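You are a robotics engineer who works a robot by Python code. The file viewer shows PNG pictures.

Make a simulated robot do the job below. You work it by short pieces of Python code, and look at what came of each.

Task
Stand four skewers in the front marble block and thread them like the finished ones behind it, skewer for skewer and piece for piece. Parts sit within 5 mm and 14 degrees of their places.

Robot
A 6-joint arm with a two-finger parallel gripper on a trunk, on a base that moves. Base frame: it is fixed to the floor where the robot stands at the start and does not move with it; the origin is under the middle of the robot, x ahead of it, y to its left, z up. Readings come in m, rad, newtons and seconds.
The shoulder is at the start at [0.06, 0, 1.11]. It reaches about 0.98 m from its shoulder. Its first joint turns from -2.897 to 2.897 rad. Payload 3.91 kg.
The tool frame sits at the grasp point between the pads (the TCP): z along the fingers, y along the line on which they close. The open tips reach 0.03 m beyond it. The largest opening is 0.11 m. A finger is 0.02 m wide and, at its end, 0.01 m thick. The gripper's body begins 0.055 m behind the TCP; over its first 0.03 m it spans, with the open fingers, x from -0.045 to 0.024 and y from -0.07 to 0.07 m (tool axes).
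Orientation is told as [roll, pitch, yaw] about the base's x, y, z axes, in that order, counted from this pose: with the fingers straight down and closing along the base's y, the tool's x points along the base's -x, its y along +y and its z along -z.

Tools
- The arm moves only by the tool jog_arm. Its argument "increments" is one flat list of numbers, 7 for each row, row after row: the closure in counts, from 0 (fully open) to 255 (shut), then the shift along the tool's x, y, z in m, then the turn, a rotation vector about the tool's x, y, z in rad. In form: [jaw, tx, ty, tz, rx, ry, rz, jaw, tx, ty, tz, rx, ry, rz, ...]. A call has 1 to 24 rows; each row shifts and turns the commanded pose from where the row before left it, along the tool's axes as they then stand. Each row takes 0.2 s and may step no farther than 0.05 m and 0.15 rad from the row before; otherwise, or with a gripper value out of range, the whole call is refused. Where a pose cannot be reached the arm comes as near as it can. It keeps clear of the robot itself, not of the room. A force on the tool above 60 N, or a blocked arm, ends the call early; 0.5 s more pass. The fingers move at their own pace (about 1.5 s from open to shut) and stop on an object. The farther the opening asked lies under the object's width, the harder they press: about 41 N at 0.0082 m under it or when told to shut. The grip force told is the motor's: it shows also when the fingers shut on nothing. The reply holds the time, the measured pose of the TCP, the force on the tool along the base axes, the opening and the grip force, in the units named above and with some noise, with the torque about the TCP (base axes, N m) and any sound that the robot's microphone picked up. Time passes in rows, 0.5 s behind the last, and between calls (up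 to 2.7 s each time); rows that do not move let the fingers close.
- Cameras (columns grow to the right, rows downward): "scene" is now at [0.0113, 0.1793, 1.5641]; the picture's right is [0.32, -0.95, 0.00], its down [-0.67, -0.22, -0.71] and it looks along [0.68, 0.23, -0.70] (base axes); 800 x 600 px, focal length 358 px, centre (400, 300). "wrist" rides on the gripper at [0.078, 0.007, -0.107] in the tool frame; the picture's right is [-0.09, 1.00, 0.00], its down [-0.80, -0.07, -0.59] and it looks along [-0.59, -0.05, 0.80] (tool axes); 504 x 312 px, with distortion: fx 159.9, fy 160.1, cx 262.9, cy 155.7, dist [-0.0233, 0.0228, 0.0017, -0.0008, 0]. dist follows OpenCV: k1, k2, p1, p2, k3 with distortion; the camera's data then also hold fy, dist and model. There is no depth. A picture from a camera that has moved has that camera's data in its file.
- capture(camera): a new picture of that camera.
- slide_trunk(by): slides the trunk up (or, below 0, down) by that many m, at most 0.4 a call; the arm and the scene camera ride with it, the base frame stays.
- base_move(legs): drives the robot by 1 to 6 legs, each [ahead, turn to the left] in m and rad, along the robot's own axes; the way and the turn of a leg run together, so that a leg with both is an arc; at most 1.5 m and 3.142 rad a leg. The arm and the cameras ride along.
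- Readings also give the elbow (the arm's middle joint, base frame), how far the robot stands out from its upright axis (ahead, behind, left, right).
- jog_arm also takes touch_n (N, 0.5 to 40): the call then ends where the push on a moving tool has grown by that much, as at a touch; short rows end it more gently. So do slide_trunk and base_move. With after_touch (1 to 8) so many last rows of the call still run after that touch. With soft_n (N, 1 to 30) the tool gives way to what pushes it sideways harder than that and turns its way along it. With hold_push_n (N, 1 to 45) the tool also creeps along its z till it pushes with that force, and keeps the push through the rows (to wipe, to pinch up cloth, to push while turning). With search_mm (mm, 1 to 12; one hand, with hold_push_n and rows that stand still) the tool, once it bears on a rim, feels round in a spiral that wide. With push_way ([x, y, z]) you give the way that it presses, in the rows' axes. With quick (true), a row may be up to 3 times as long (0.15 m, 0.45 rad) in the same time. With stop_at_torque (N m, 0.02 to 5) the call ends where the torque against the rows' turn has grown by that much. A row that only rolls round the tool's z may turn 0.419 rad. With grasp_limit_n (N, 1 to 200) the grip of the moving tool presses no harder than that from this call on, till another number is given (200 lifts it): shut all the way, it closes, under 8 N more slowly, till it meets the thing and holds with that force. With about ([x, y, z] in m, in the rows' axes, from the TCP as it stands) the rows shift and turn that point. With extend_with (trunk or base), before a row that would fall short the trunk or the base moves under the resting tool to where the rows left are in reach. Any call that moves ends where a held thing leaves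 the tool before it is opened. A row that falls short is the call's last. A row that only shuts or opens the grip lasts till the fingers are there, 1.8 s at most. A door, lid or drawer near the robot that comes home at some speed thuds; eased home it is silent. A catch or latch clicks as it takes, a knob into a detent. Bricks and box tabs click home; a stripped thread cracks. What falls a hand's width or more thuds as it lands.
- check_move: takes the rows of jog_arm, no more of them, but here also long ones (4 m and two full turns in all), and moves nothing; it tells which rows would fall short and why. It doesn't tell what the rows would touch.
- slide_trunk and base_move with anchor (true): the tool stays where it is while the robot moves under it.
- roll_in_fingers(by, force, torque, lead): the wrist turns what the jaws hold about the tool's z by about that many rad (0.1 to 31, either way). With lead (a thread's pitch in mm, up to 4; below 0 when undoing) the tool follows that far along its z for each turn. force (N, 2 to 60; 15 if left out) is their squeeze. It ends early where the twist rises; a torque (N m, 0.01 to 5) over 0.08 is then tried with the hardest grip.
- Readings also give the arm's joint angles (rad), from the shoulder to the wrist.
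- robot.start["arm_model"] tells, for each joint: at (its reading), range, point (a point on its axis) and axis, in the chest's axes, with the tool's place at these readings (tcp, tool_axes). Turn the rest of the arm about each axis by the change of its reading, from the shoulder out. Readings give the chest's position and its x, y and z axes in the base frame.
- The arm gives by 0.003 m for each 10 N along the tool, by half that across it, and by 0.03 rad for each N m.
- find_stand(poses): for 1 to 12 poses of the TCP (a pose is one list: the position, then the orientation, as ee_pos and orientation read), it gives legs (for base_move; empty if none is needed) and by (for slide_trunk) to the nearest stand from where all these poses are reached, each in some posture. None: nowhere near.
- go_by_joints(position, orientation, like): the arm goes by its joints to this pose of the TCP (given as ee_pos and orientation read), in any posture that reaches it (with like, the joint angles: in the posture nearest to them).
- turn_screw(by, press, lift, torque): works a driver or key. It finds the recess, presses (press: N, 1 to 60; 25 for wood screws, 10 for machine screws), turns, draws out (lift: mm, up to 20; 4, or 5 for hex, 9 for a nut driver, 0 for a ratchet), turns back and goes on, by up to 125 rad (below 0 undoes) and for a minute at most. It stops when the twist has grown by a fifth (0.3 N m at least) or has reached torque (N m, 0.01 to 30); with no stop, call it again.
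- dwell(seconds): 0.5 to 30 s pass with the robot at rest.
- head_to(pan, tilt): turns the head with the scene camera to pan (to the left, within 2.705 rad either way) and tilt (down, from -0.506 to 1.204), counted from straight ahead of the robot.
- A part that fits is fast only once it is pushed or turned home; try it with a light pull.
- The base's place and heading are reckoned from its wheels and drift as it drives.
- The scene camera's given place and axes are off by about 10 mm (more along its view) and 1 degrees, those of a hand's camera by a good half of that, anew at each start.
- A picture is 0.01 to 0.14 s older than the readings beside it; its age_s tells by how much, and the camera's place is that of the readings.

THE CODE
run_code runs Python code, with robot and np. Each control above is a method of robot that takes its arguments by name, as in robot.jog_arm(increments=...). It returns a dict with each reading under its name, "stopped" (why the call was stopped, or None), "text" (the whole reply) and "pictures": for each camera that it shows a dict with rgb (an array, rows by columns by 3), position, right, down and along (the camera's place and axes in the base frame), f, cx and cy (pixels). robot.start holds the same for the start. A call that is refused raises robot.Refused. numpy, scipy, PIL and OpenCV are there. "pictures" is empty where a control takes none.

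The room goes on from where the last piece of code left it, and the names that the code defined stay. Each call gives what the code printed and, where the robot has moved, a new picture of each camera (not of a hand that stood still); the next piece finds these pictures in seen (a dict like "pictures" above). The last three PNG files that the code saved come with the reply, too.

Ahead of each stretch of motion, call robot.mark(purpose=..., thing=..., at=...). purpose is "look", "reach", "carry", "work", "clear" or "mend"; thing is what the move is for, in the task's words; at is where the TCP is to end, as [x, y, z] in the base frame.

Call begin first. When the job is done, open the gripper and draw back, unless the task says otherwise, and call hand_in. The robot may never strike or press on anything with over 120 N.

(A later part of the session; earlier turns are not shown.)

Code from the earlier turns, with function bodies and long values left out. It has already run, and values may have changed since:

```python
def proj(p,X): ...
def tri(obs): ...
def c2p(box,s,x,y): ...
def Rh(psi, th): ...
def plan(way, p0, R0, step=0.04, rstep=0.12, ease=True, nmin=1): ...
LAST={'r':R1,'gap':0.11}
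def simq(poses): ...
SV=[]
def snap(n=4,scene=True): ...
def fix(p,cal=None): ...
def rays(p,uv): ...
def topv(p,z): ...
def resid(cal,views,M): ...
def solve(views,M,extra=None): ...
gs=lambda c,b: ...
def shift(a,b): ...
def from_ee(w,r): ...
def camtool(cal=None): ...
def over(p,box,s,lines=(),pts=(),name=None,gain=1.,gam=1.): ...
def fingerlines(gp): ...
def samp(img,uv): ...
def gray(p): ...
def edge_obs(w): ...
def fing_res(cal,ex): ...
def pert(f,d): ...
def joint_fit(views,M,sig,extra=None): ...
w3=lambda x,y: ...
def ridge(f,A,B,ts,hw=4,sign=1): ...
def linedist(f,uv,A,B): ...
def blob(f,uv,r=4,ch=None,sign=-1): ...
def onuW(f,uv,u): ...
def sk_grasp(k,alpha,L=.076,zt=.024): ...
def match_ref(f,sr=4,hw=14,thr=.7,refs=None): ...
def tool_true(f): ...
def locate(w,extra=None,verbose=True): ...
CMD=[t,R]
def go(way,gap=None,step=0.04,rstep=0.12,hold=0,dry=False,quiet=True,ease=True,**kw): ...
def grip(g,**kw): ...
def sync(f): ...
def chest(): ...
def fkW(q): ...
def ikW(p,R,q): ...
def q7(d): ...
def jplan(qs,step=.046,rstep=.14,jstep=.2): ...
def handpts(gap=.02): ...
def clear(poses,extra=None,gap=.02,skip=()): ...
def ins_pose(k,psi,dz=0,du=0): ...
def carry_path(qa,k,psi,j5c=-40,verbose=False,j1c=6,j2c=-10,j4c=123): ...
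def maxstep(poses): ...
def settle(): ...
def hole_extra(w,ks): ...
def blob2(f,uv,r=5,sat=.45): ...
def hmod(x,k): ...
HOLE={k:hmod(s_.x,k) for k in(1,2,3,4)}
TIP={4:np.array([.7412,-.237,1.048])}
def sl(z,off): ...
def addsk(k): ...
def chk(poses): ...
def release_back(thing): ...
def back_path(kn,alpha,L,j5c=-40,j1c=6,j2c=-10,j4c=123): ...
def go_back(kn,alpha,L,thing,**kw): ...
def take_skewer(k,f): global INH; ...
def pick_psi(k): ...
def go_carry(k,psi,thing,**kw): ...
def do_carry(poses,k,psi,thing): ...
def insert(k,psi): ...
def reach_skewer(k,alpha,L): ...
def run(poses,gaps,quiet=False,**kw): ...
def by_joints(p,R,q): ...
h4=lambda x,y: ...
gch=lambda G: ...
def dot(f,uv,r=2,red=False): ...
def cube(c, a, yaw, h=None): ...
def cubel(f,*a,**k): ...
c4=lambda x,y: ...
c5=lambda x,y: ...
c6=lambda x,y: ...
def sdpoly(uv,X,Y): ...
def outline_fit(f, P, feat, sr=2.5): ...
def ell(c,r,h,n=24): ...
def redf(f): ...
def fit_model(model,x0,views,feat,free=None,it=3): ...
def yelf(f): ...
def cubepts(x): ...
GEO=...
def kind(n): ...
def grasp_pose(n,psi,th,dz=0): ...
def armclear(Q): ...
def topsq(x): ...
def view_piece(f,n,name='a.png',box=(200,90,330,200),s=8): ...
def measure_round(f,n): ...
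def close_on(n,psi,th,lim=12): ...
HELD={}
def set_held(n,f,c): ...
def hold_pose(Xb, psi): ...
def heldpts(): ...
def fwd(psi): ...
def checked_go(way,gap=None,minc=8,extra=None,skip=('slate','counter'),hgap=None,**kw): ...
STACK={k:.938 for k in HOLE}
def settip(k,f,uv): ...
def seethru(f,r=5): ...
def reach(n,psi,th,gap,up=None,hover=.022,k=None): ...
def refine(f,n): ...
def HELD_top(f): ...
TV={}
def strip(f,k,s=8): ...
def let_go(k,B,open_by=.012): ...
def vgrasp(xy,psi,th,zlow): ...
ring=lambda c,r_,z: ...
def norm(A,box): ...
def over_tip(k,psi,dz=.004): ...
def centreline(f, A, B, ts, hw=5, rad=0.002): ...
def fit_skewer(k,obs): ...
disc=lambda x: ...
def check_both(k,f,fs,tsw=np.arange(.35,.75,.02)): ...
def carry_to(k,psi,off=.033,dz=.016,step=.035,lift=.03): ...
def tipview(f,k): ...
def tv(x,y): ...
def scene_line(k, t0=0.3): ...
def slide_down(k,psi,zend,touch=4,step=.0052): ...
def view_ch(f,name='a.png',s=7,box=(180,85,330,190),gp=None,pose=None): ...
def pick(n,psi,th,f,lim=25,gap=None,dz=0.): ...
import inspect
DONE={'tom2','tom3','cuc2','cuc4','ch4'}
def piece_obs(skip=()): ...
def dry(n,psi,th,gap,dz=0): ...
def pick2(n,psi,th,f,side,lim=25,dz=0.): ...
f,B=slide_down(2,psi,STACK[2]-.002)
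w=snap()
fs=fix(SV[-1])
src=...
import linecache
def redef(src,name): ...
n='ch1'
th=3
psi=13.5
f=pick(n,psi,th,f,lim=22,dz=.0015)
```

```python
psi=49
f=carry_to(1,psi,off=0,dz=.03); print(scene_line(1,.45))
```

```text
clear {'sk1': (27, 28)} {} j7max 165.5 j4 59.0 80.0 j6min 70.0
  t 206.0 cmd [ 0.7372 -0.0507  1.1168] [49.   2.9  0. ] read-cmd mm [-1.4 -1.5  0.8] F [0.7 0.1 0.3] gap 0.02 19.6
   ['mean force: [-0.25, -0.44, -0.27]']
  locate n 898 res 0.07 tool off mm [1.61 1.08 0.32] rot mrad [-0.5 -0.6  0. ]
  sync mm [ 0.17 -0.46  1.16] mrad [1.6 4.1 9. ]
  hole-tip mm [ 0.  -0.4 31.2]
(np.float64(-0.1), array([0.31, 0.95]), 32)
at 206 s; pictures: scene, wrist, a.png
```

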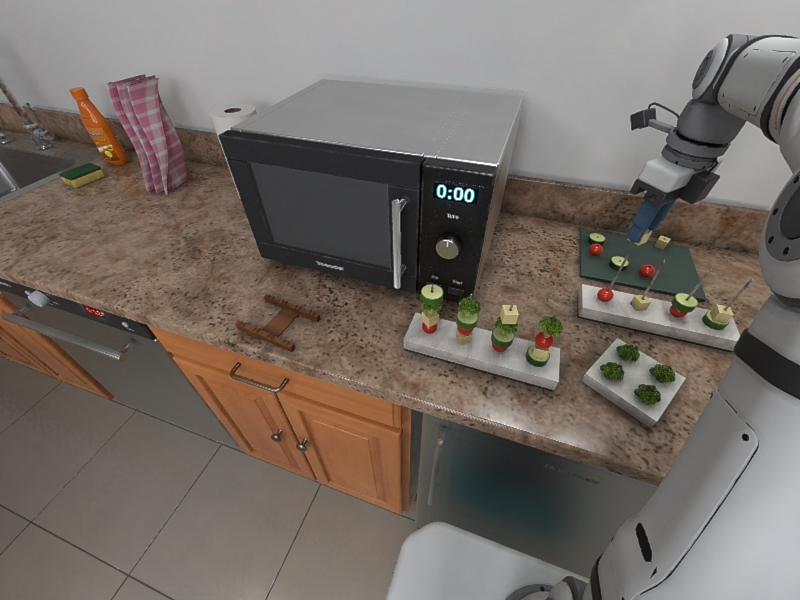

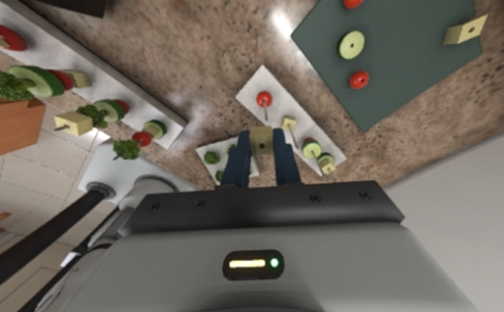

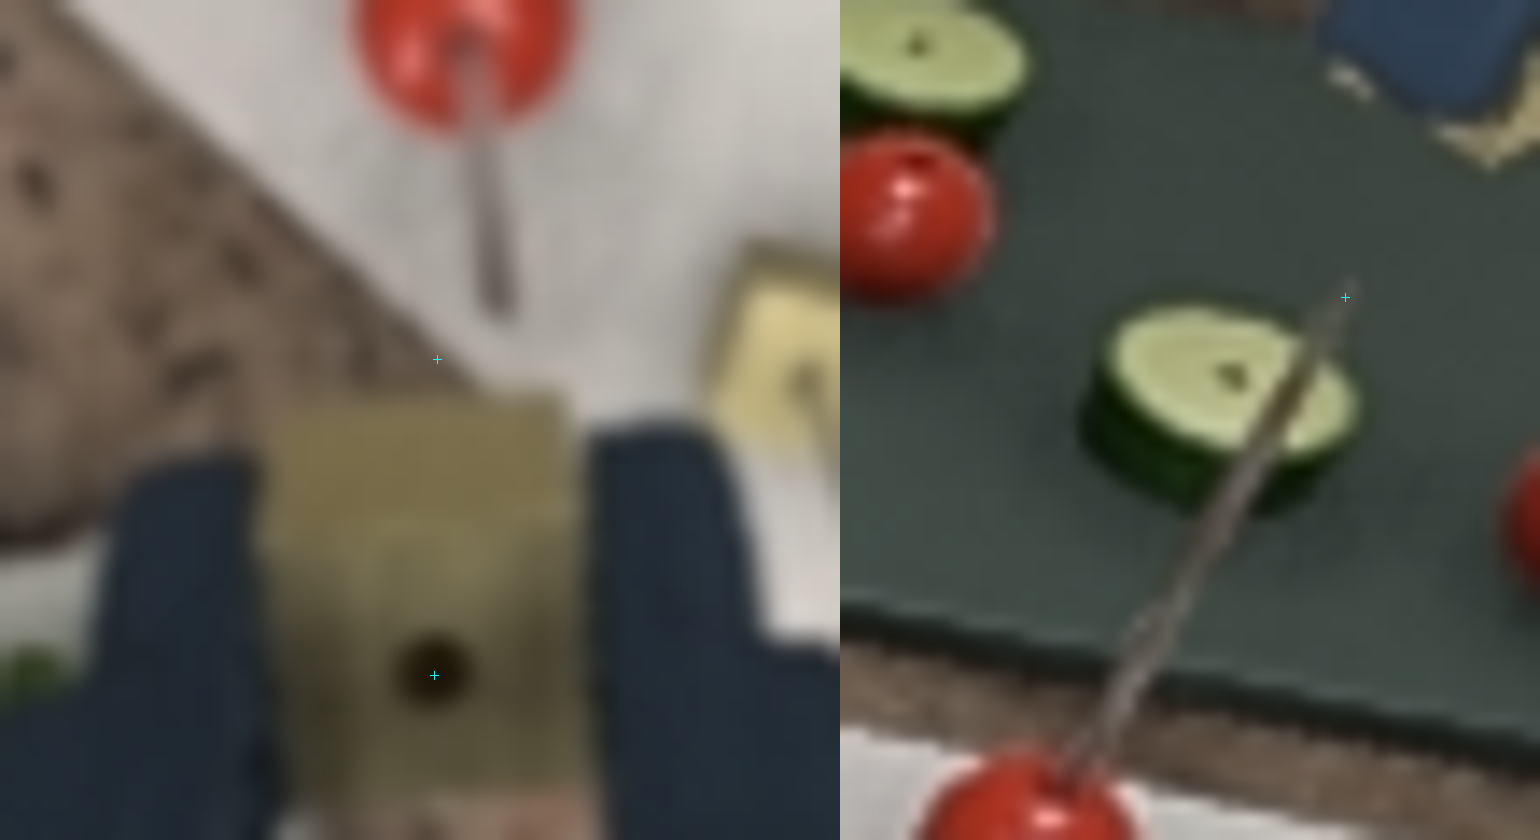

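```python
settip(1,f,tv(501,328)); print(scene_line(1,.45))
fs=TV['fs']
T,n_,e,pts=fit_skewer(1,[(fs,np.arange(.35,.9,.02)),(f,np.arange(.45,.9,.03))]); print(T,n_,e)
ut=c2p(TV['sbox'],14,1352-840,285); X,er=tri([(f,tv(501,328)),(fs,ut)]); print(X,er)
print((proj(f,T)[0]-np.array(TV['box'][:2])+.5)*14,(proj(fs,T)[0]-np.array(TV['sbox'][:2])+.5)*14+[840,0])
```

```text
tip 1 [ 0.7428 -0.0529  1.048 ] change [ 5.8 -1.9  0. ] lean [ 2.7 -2.6]
(np.float64(-0.16), array([0.31, 0.95]), 32)
[ 0.7426 -0.0531  1.048 ] [28, 16] 0.16054074906547106
[ 0.7424 -0.0531  1.0465] [array([-0.1, -0.2]), array([0.2, 0. ])]
[502.0389 331.4135] [1360.1842  274.9181]
at 206 s; pictures: none, as the robot has not moved
```

```python
TIP[1]=np.array([.7427,-.0530,1.048])
f=over_tip(1,psi); print(scene_line(1,.45))
T,n_,e,pts=fit_skewer(1,[(TV['fs'],np.arange(.35,.85,.02)),(f,np.arange(.4,.72,.02))]); print(T,n_,e)
```

```text
t 206.9 cmd [ 0.7429 -0.0527  1.0908] [49.   2.9  0. ] read-cmd mm [-2.1 -0.8 -1.4] F [-0.6  0.6 -0.5] gap 0.02 20.3
   ['mean force: [0.06, -0.25, -0.31]']
  locate n 737 res 0.08 tool off mm [1.84 1.04 0.88] rot mrad [0.1 0.2 0.2]
  sync mm [-0.24  0.26 -0.52] mrad [ 2.3  4.  -5. ]
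  hole-tip mm [-0.4  0.4  3.5]
(np.float64(-0.34), array([0.31, 0.95]), 32)
[ 0.7415 -0.0532  1.048 ] [25, 16] 0.1725712790562241
at 207 s; pictures: scene, wrist, a.png
```

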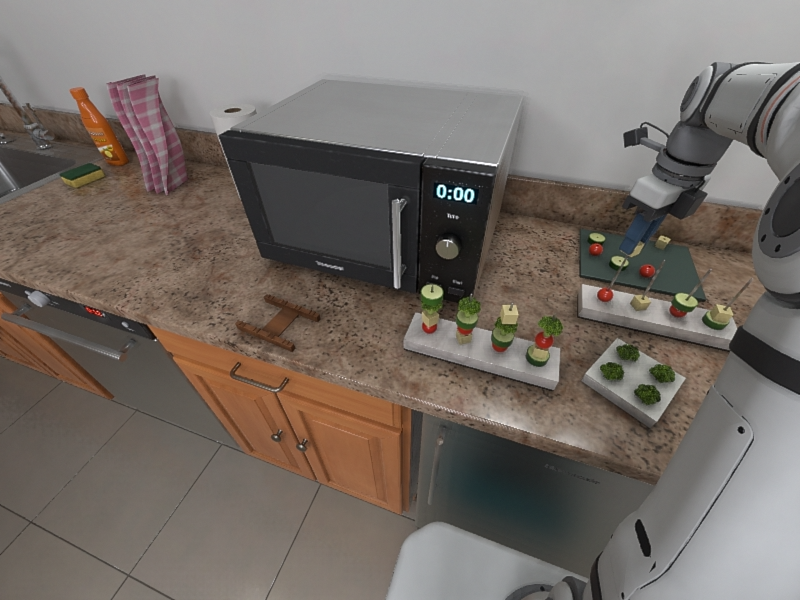

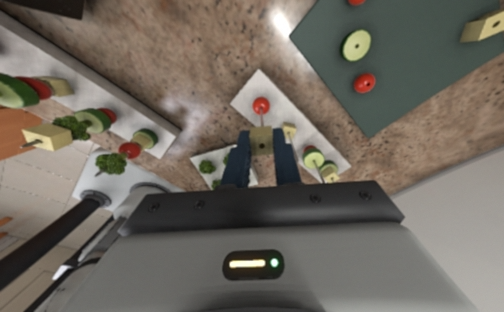

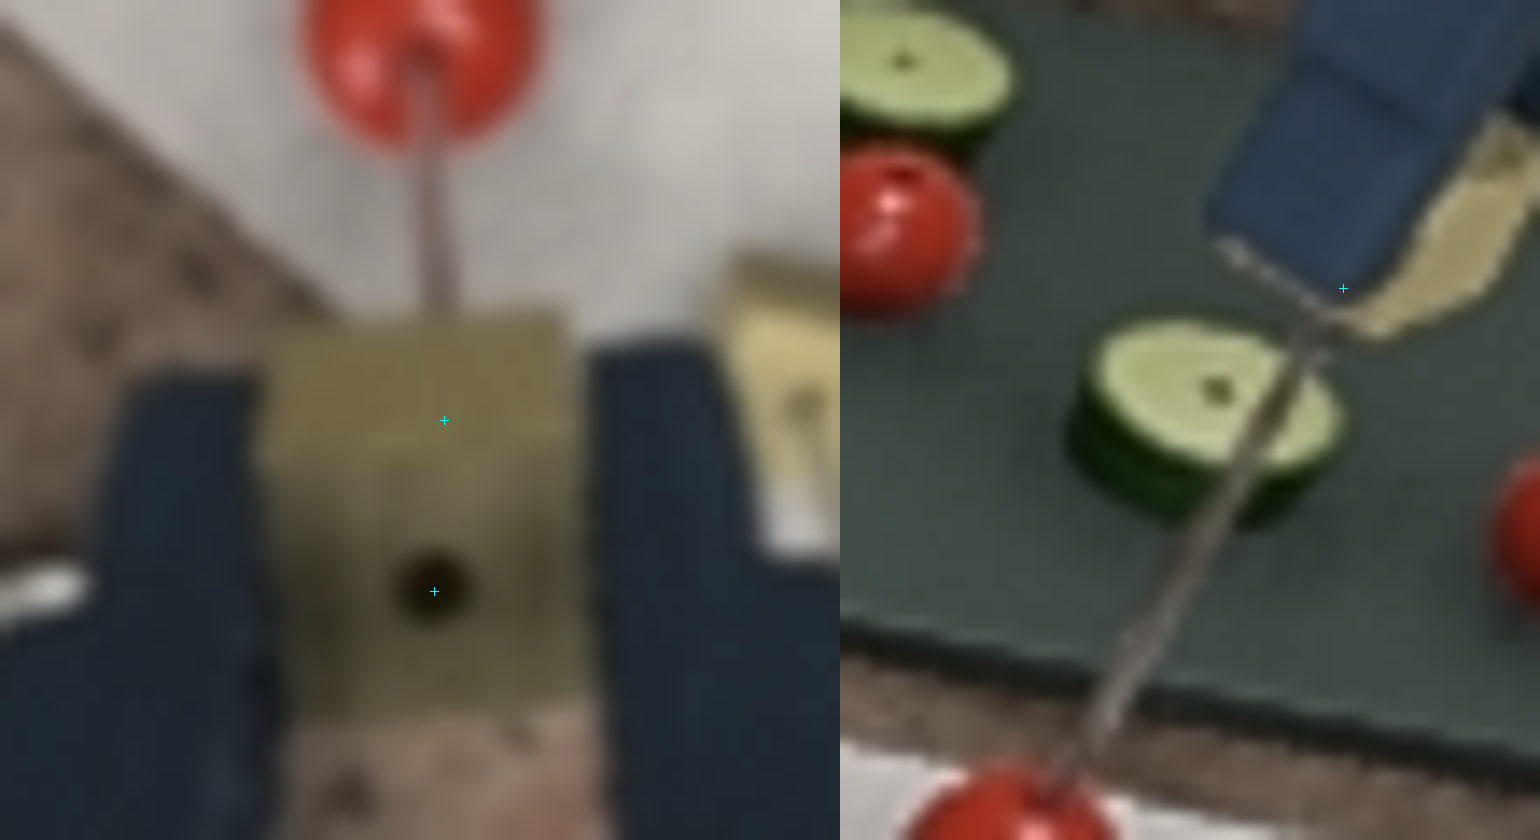

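```python
TIP[1]=np.array([.7422,-.0531,1.048])
f,B=slide_down(1,psi,STACK[1]-.002)
```

```text
clear {'sk2': (13, 15)} j7 127.2
  STOP stopped in row 19: the force on the tool changed by as much as was ask
  t 211.4 cmd [ 0.7383 -0.0508  1.0005] [48.8  3.   0.4] read-cmd mm [0. 0. 0.] F [-1.2 -0.4  0.7] gap 0.02 19.9
  locate n 322 res 0.09 tool off mm [1.85 0.05 0.1 ] rot mrad [-0.2 -0.5 -0.8]
  sync mm [1.85 0.05 0.1 ] mrad [-0.2 -0.5 -0.8]
  piece bottom [ 0.7402 -0.0511  0.9618] vs stack 0.962
at 211 s; pictures: scene, wrist, a.png
```

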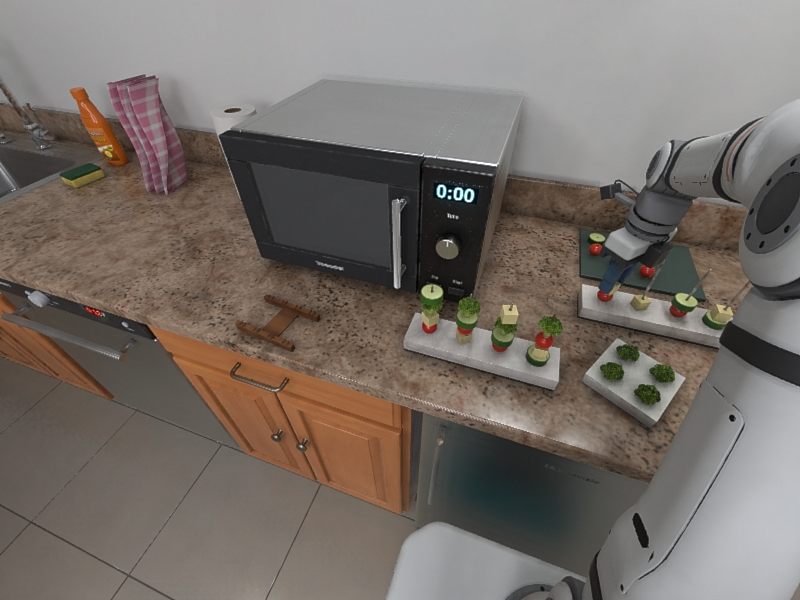

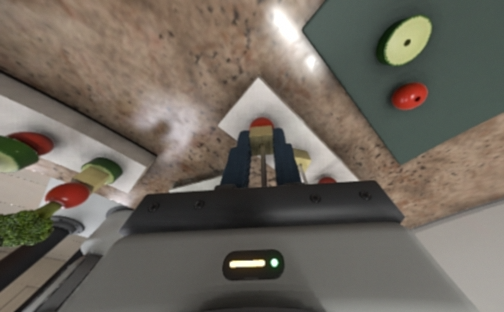

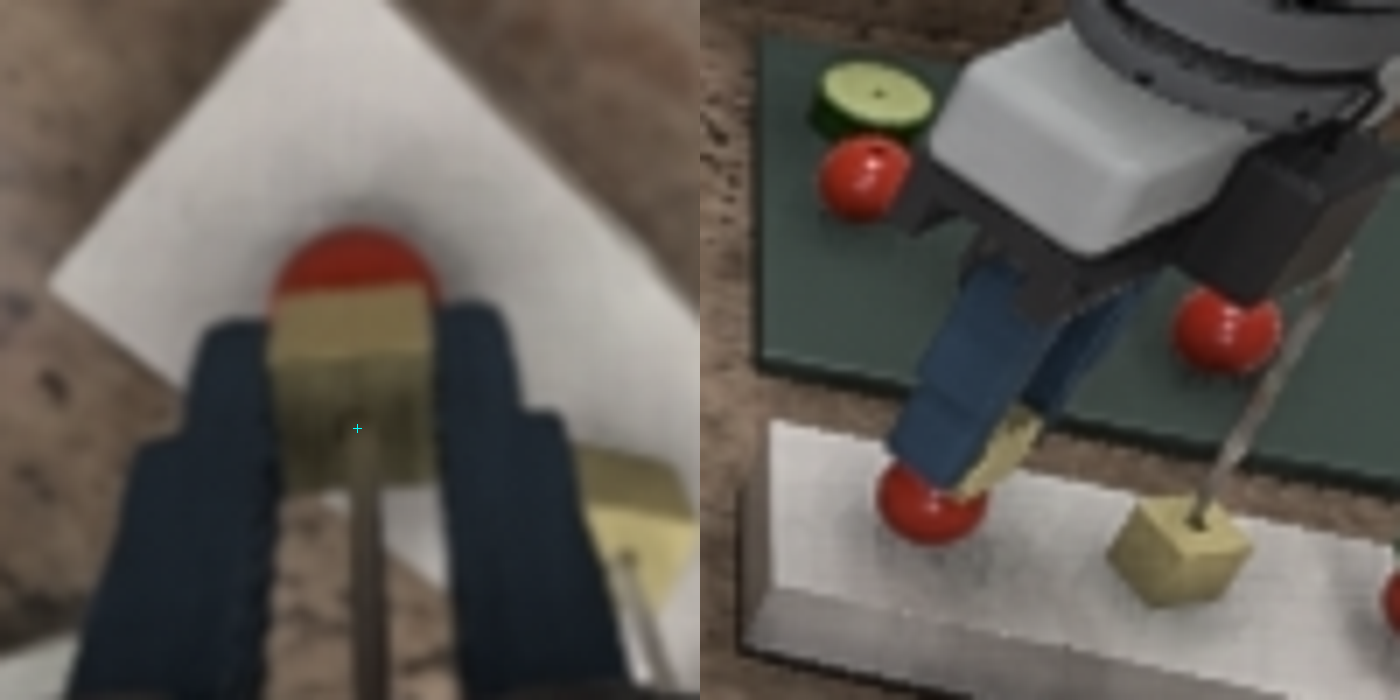

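```python
let_go(1,B); print(STACK)
n='tom1'; psi=11; th=31
dry(n,psi,th,.04)
f=reach(n,psi,th,.04,k=1); refine(f,n); view_piece(f,n,'c.png',s=6)
```

```text
t 212.6 cmd [ 0.7402 -0.0507  1.0006] [48.7  3.   0.4] read-cmd mm [-1.9 -0.6  0.2] F [ 0.4 -0.  -1. ] gap 0.0326 0.1
   ['mean force: [-0.03, -0.01, -0.13]']
{1: 0.984, 2: 0.96, 3: 0.978, 4: np.float64(0.9771323701043301)}
tom1 11 31 {'slate': 4, 'cuc1': 16, 'cuc3': 6} [  3.9  36.4  82.2  14.1  32.  155.5   0.    1. ] {}
  clear {'sk2': (16, 0)} own {'sk1': (7, 13)} {} j7max 156.5 j4 77.0 92.0 j6min 34.0 11
  t 215.3 cmd [ 0.9038 -0.0465  0.9736] [11. 31.  0.] read-cmd mm [-2.2 -0.2 -0.5] F [ 0.1 -0.8  0.7] gap 0.0399 0.1
   ['mean force: [0.07, 0.44, -0.21]']
  locate n 298 res 0.07 tool off mm [ 0.74  0.48 -0.01] rot mrad [-0.1 -3.4 -0.7]
  sync mm [-1.42  0.26 -0.51] mrad [-4.1 -1.2  8.1]
  refine tom1 [ 0.919  -0.0438] [-0.1  0.5]
at 215 s; pictures: scene, wrist, c.png
```

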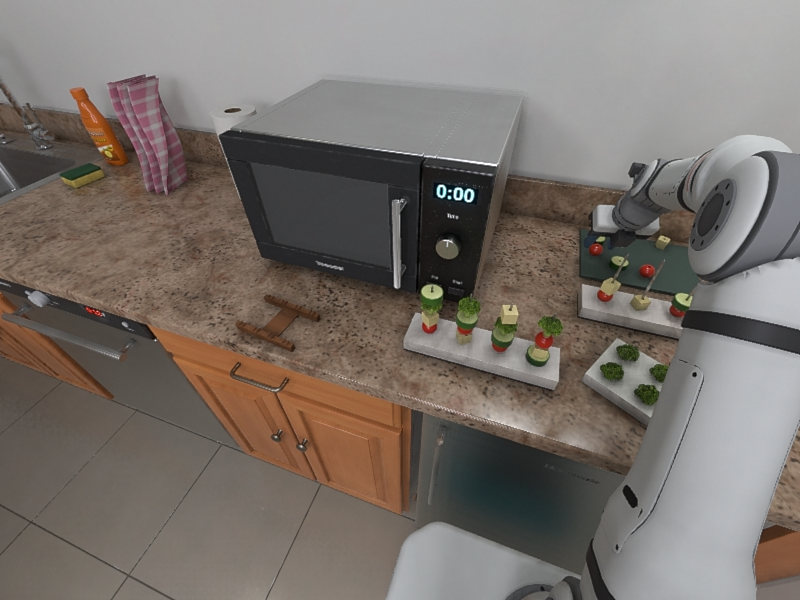

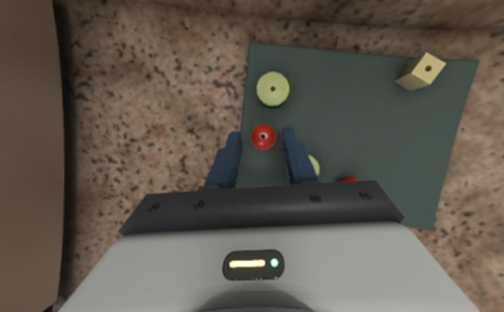

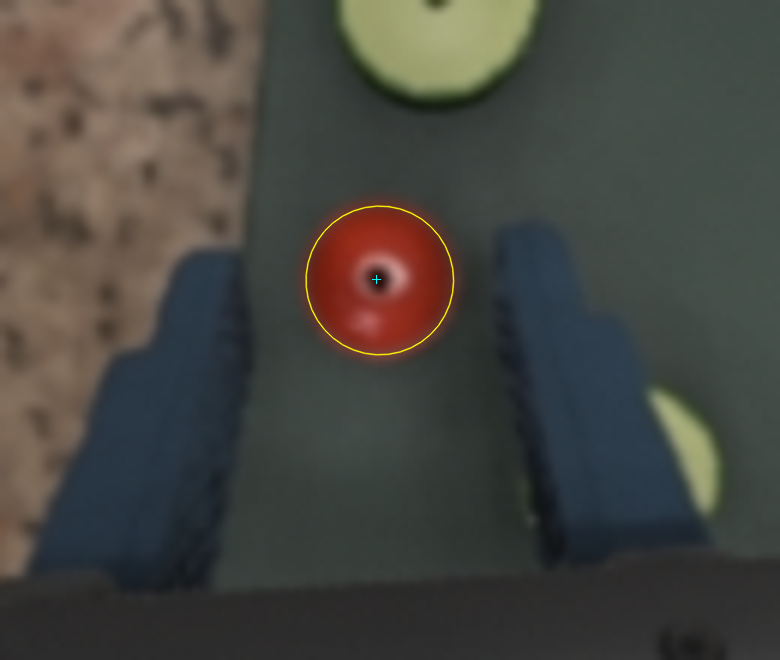

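```python
f=pick(n,psi,th,f,lim=22); DONE.add(n)
```

```text
refine tom1 [ 0.919  -0.0437] [0. 0.]
  t 216.6 cmd [ 0.9077 -0.0459  0.9516] [11. 31.  0.] read-cmd mm [-2.   0.2 -1.7] F [-0.4  0.5  0. ] gap 0.0399 0.0
  locate n 285 res 0.08 tool off mm [ 2.18 -0.35  0.83] rot mrad [-0.5 -6.5  0.3]
  sync mm [ 0.23 -0.13 -0.87] mrad [ 3.5  0.7 -6.2]
  refine tom1 [ 0.919  -0.0437] [0. 0.]
  t 217.8 cmd [ 0.9077 -0.0459  0.9516] [11. 31.  0.] read-cmd mm [-1.   0.9  0.6] F [-0.6  0.1  1. ] gap 0.0254 19.0
  locate n 304 res 0.07 tool off mm [ 1.52 -0.4  -0.29] rot mrad [-0.4 -4.7 -0.4]
  sync mm [0.55 0.45 0.34] mrad [-3.1 -0.1  2.3]
  refine tom1 [ 0.9191 -0.0432] [0.1 0.5]
  held [-0.0015 -0.0002  0.0241] 31.0
at 218 s; pictures: scene, wrist, c.png
```

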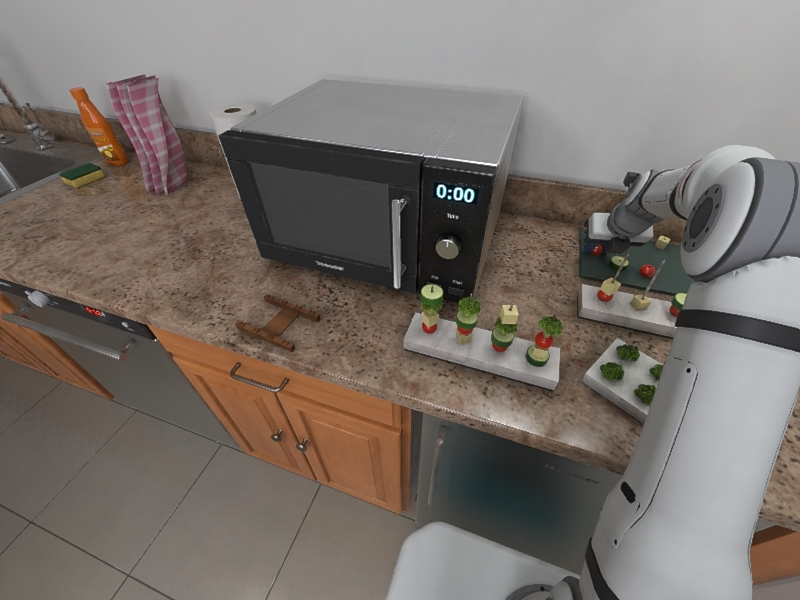

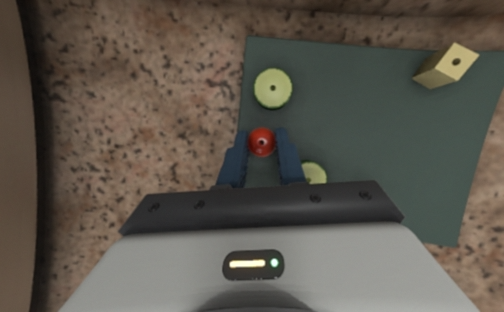

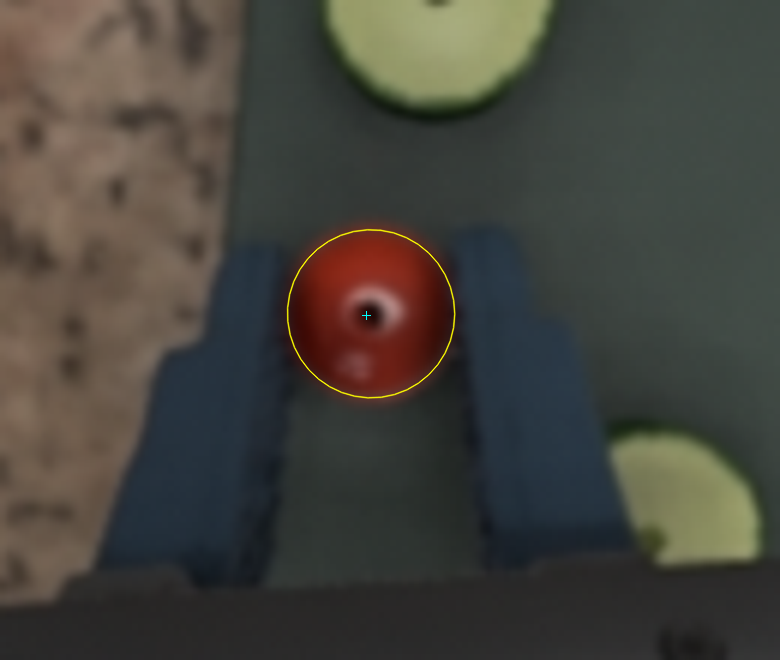

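```python
psi=3
f=carry_to(2,psi,off=.033); print(scene_line(2,.4))
```

```text
clear {'sk3': (48, 31), 'sk2': (19, 31), 'sk1': (37, 31)} {} j7max 161.9 j4 79.0 99.0 j6min 33.0
  t 220.1 cmd [ 0.7625 -0.1061  1.0985] [ 3. 31.  0.] read-cmd mm [-0.3 -1.3  1.2] F [ 0.4 -0.8 -0.1] gap 0.0254 19.4
   ['mean force: [-0.09, -0.48, -0.22]']
  locate n 1411 res 0.05 tool off mm [-0.53  0.23 -0.56] rot mrad [-0.2 -1.1 -0.1]
  sync mm [-0.79 -1.08  0.69] mrad [3.5 4.6 4.7]
  hole-tip mm [32.   0.8 16.6]
(np.float64(-0.21), array([0.39, 0.92]), 34)
at 220 s; pictures: scene, wrist, a.png
```

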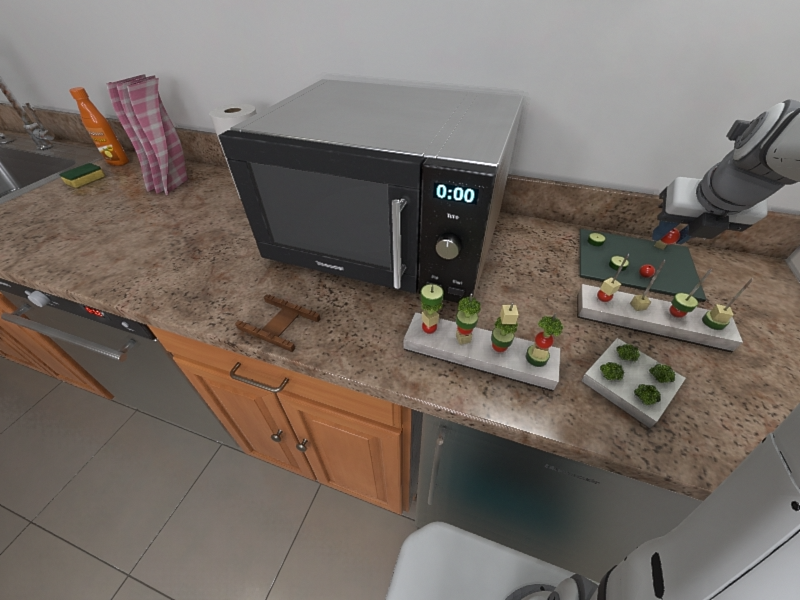

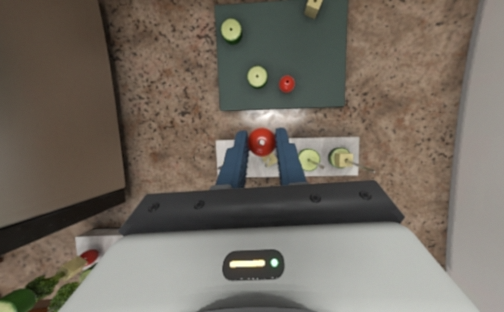

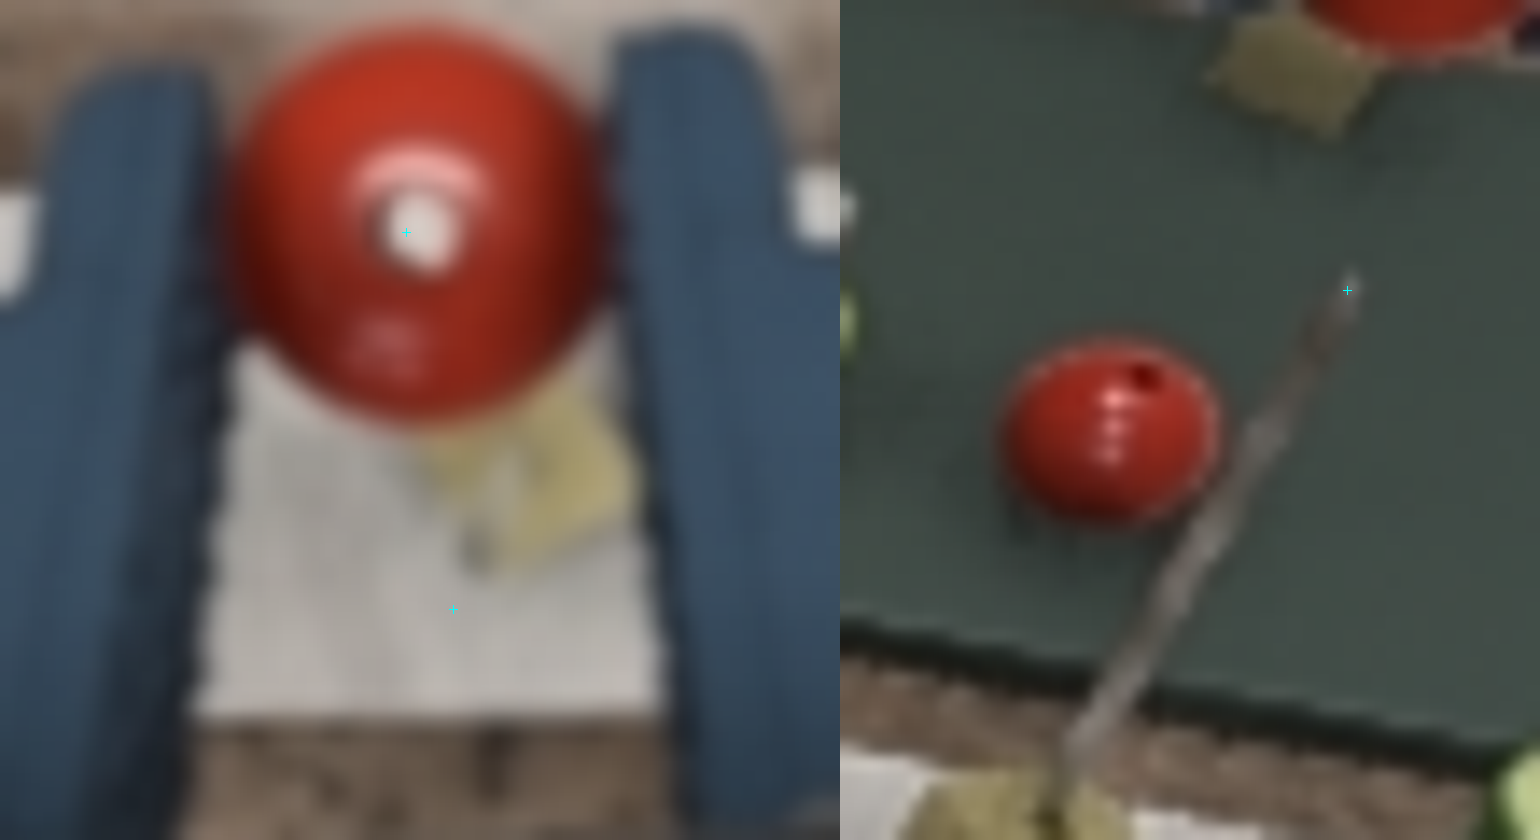

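```python
settip(2,f,tv(477,561)); s=scene_line(2,.4); print(s)
t,R=tool_true(f); print((proj(f,t+R@HELD['b'])[0]-np.array(TV['box'][:2])+.5)*14)
assert abs(s[0])<1
f=over_tip(2,psi); print(scene_line(2,.4))
```

```text
tip 2 [ 0.7446 -0.1091  1.048 ] change [ 4.  -2.1  0. ] lean [4.  3.4]
(np.float64(0.26), array([0.39, 0.92]), 33)
[425.9983 227.1984]
  t 221.1 cmd [ 0.7336 -0.1099  1.0865] [ 3. 31.  0.] read-cmd mm [-0.9  0.9 -0.8] F [ 0.  -0.2  0.5] gap 0.0254 19.5
   ['mean force: [0.07, -0.08, -0.53]']
  locate n 1292 res 0.06 tool off mm [ 0.66 -0.97  0.94] rot mrad [ 0.3 -1.4  0.5]
  sync mm [-0.26 -0.09  0.17] mrad [ 0.1 -3.2 -3.9]
  hole-tip mm [-0.1 -0.1  4.2]
(np.float64(0.28), array([0.39, 0.92]), 35)
at 221 s; pictures: scene, wrist, a.png
```

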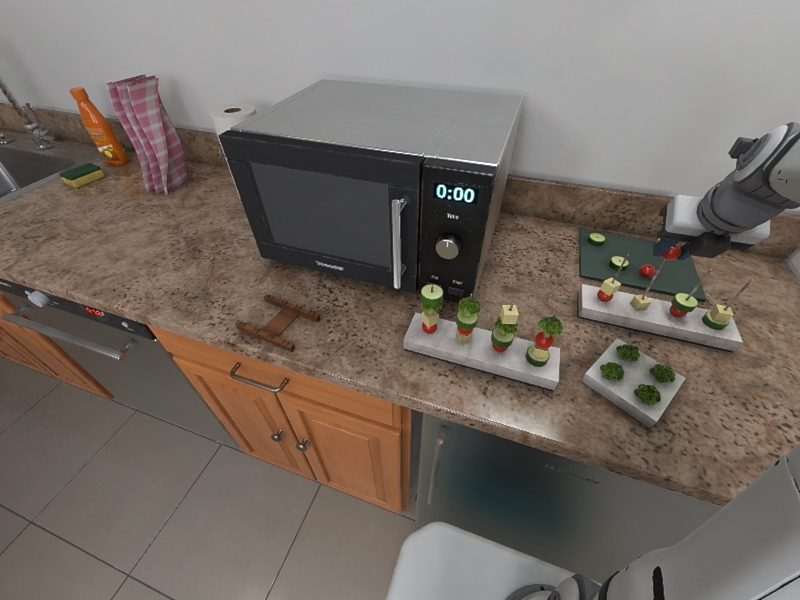

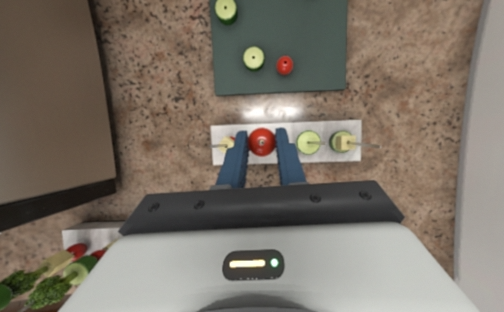

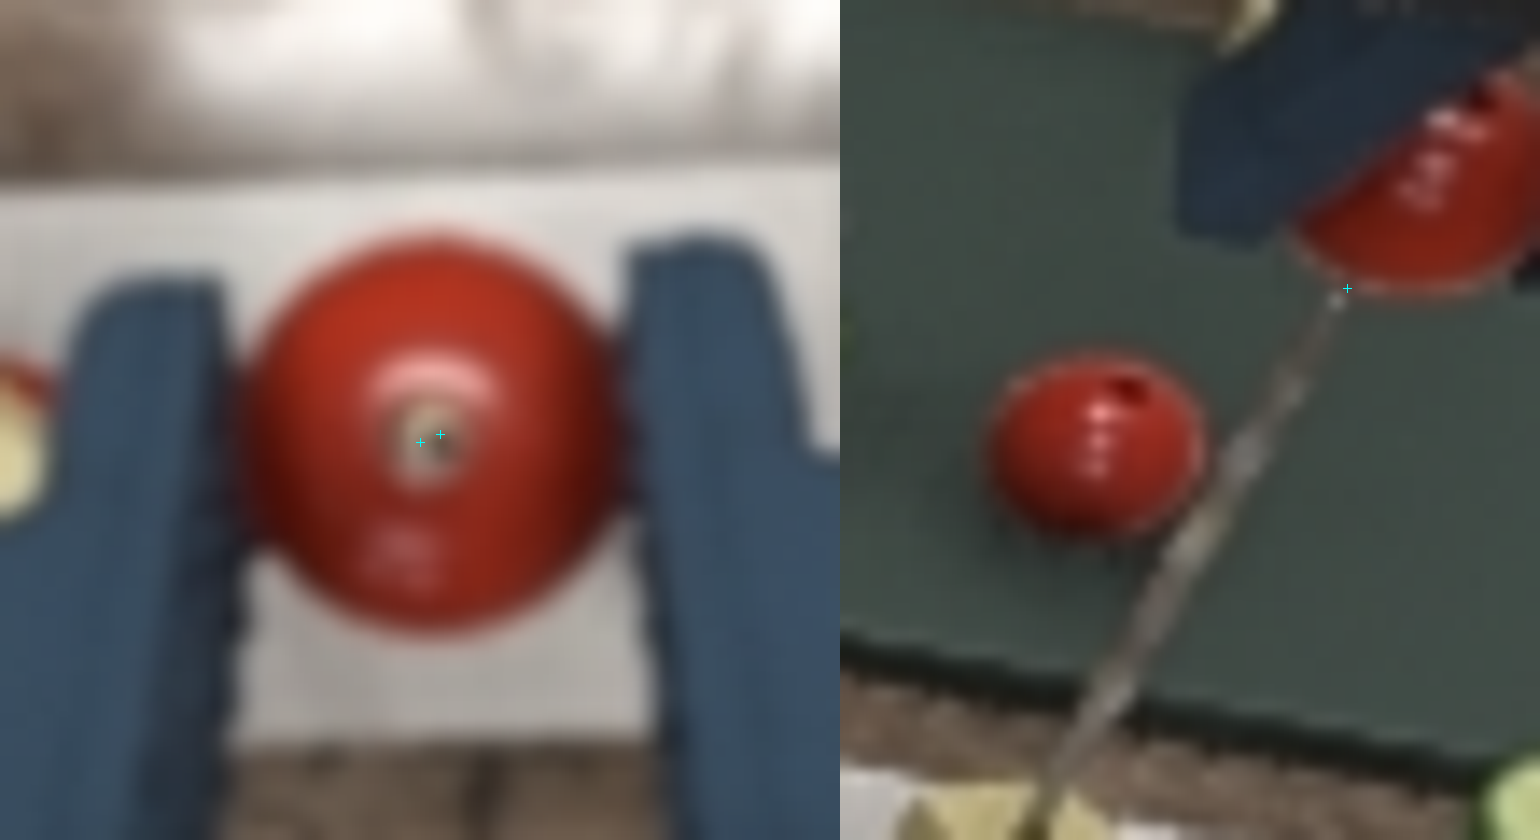

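```python
f,B=slide_down(2,psi,STACK[2]-.003)
```

```text
clear {'sk4': (49, 15), 'sk3': (9, 15), 'sk1': (14, 15)} j7 158.3
  STOP stopped in row 20: the force on the tool changed by as much as was ask
  t 225.9 cmd [ 0.7285 -0.1129  0.9932] [ 2.8 31.1 -0. ] read-cmd mm [0. 0. 0.] F [-0.5 -0.4  1.2] gap 0.0258 19.4
  locate n 489 res 0.08 tool off mm [ 1.03 -0.37 -0.46] rot mrad [-0.  -2.5 -0.2]
  sync mm [ 1.03 -0.37 -0.46] mrad [-0.  -2.5 -0.2]
  piece bottom [ 0.7407 -0.1125  0.9582] vs stack 0.96
at 226 s; pictures: scene, wrist, a.png
```

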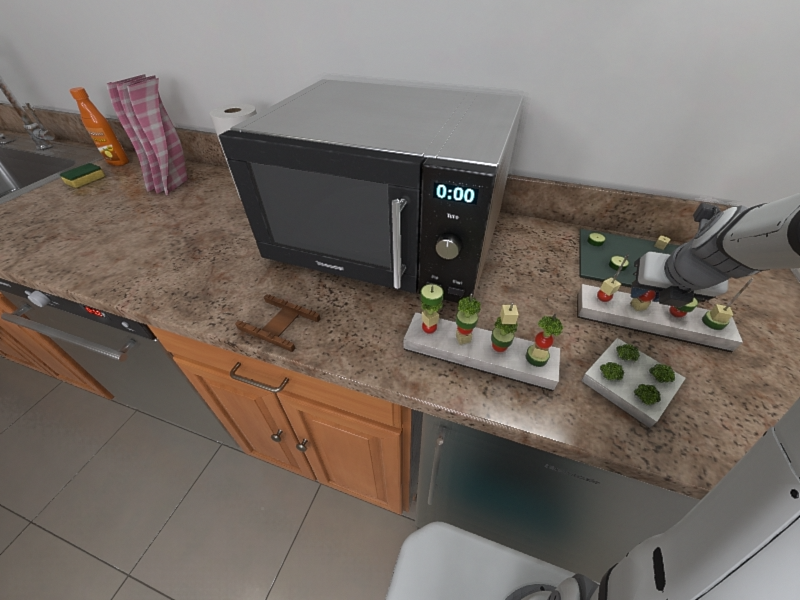

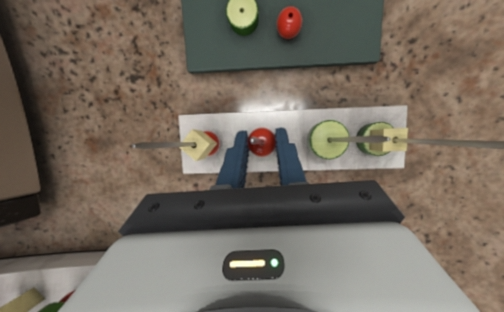

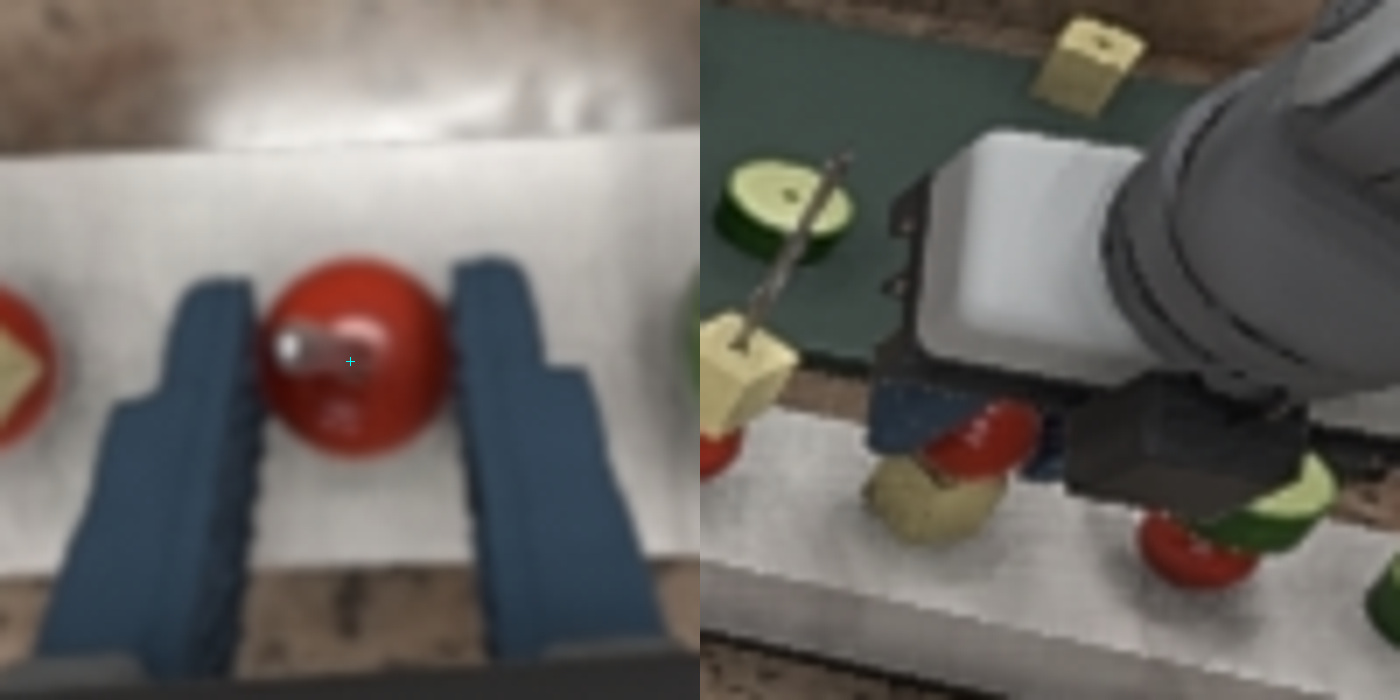

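```python
let_go(2,B); STACK[2]=.9845
for ps,t_ in((3,26),(0,26),(3,22),(-3,24)):
    dry('tom4',ps,t_,.036)
for ps,t_ in((6,28),(10,28),(6,25)):
    dry('cuc3',ps,t_,.046)
for t_ in (22,26):
    R=Rh(0,t_); pg=np.r_[HOLE[4][:2],.989]-R@GEO['tom']['g']; print(t_,clear([(pg,R)],gap=.04,skip=('slate','counter','blk')))
```

```text
t 226.4 cmd [ 0.7295 -0.1133  0.9927] [ 2.8 31.2 -0. ] read-cmd mm [-0.9  0.4  0.2] F [ 0.6 -0.9 -0.1] gap 0.0386 0.0
   ['mean force: [0.08, -0.15, 0.39]']
tom4 3 26 {'slate': 4, 'cuc3': 7} [ 12.2  33.4  85.9  11.   36.  157.8   0.    1. ] {}
tom4 0 26 {'slate': 4, 'cuc3': 8} [ 11.7  33.2  86.2   8.5  35.3 162.9   0.    1. ] {}
tom4 3 22 {'slate': 5, 'cuc3': 7} [ 11.8  35.   82.    8.   41.9 160.6   0.    1. ] {}
tom4 -3 24 {'slate': 4, 'cuc3': 7} [ 11.1  33.9  84.4   5.1  38.  169.    0.    1. ] {}
cuc3 6 28 {'slate': 4, 'tom4': 4} [  7.5  33.7  85.9  11.1  33.5 159.1   0.    1. ] {'sk2': (49, 0)}
cuc3 10 28 {'slate': 4, 'tom4': 4} [  8.2  34.   85.5  14.6  34.6 152.1   0.    1. ] {'sk2': (49, 0)}
cuc3 6 25 {'slate': 4, 'tom4': 5} [  7.3  34.9  83.    8.8  38.  161.4   0.    1. ] {}
22 {'sk4': (13, 0), 'sk3': (15, 0)}
26 {'sk4': (13, 0), 'sk3': (15, 0)}
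at 226 s; pictures: scene, wrist
```

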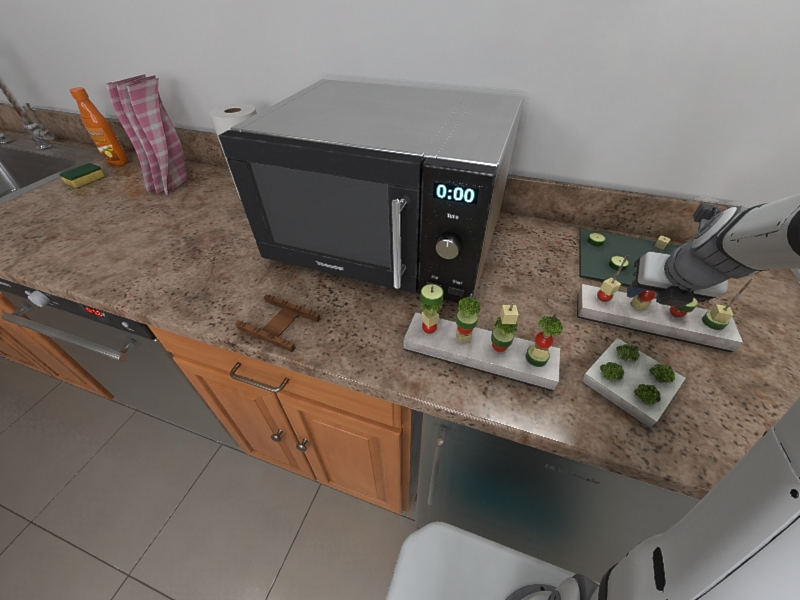

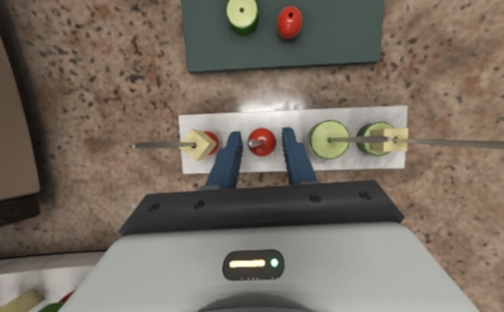

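```python
n='tom4'; psi=1; th=27
f=reach(n,psi,th,LAST['gap'],k=2); refine(f,n); view_piece(f,n,'c.png',s=6)
```

```text
clear {'sk4': (50, 0), 'sk3': (13, 0), 'sk1': (16, 0)} own {'sk2': (12, 0)} {} j7max 162.1 j4 86.0 114.0 j6min 25.0 8
  t 228.7 cmd [ 0.8604 -0.1452  0.9743] [ 1. 27. -0.] read-cmd mm [-0.1 -0.4 -0. ] F [ 0.5 -1.1 -0.1] gap 0.0386 0.0
   ['mean force: [-0.09, 0.28, -0.27]']
  locate n 742 res 0.07 tool off mm [ 1.58  0.61 -0.6 ] rot mrad [ 0.4 -1.4  0.5]
  sync mm [ 1.48  0.25 -0.63] mrad [-2.9  5.8  6.3]
  refine tom4 [ 0.8744 -0.1451] [-0. -0.]
at 229 s; pictures: scene, wrist, c.png
```

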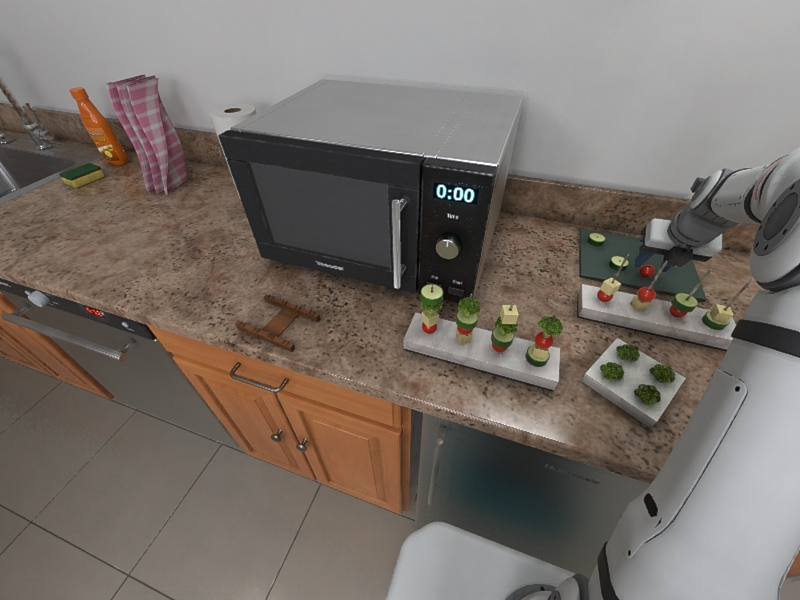

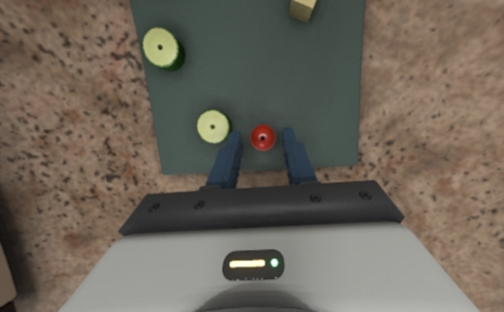

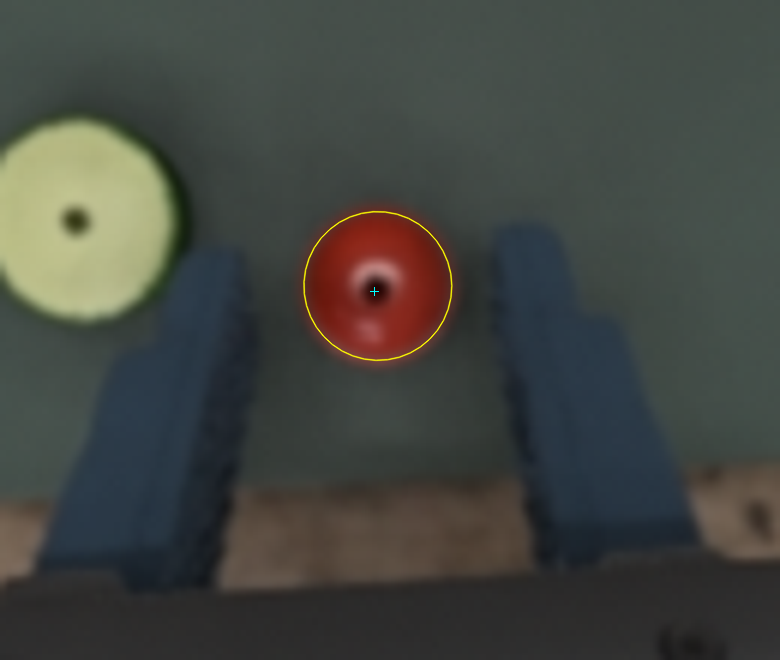

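```python
f=pick(n,psi,th,f,lim=22); DONE.add(n)
```

```text
refine tom4 [ 0.8744 -0.1451] [ 0. -0.]
  t 230.0 cmd [ 0.8644 -0.1453  0.9523] [ 1. 27. -0.] read-cmd mm [-1.2 -0.  -1.4] F [-0.3  0.5  0.3] gap 0.0386 0.0
  locate n 536 res 0.09 tool off mm [ 1.07 -0.1   0.3 ] rot mrad [ 0.2 -2.6  0.6]
  sync mm [-0.1  -0.11 -1.15] mrad [-0.1 -2.  -2.4]
  refine tom4 [ 0.8745 -0.1452] [ 0.1 -0.1]
  t 231.2 cmd [ 0.8645 -0.1454  0.9523] [ 1. 27. -0.] read-cmd mm [-2.4  0.6  2.1] F [-0.   0.3 -0.1] gap 0.0266 19.0
  locate n 558 res 0.08 tool off mm [ 1.54 -0.32 -1.36] rot mrad [-0.9 -1.3  2.1]
  sync mm [-0.83  0.32  0.77] mrad [ 0.5 -2.7 -2.5]
  refine tom4 [ 0.8738 -0.1448] [-0.7  0.4]
  held [-0.0013 -0.0001  0.0247] 27.2
at 231 s; pictures: scene, wrist, c.png
```

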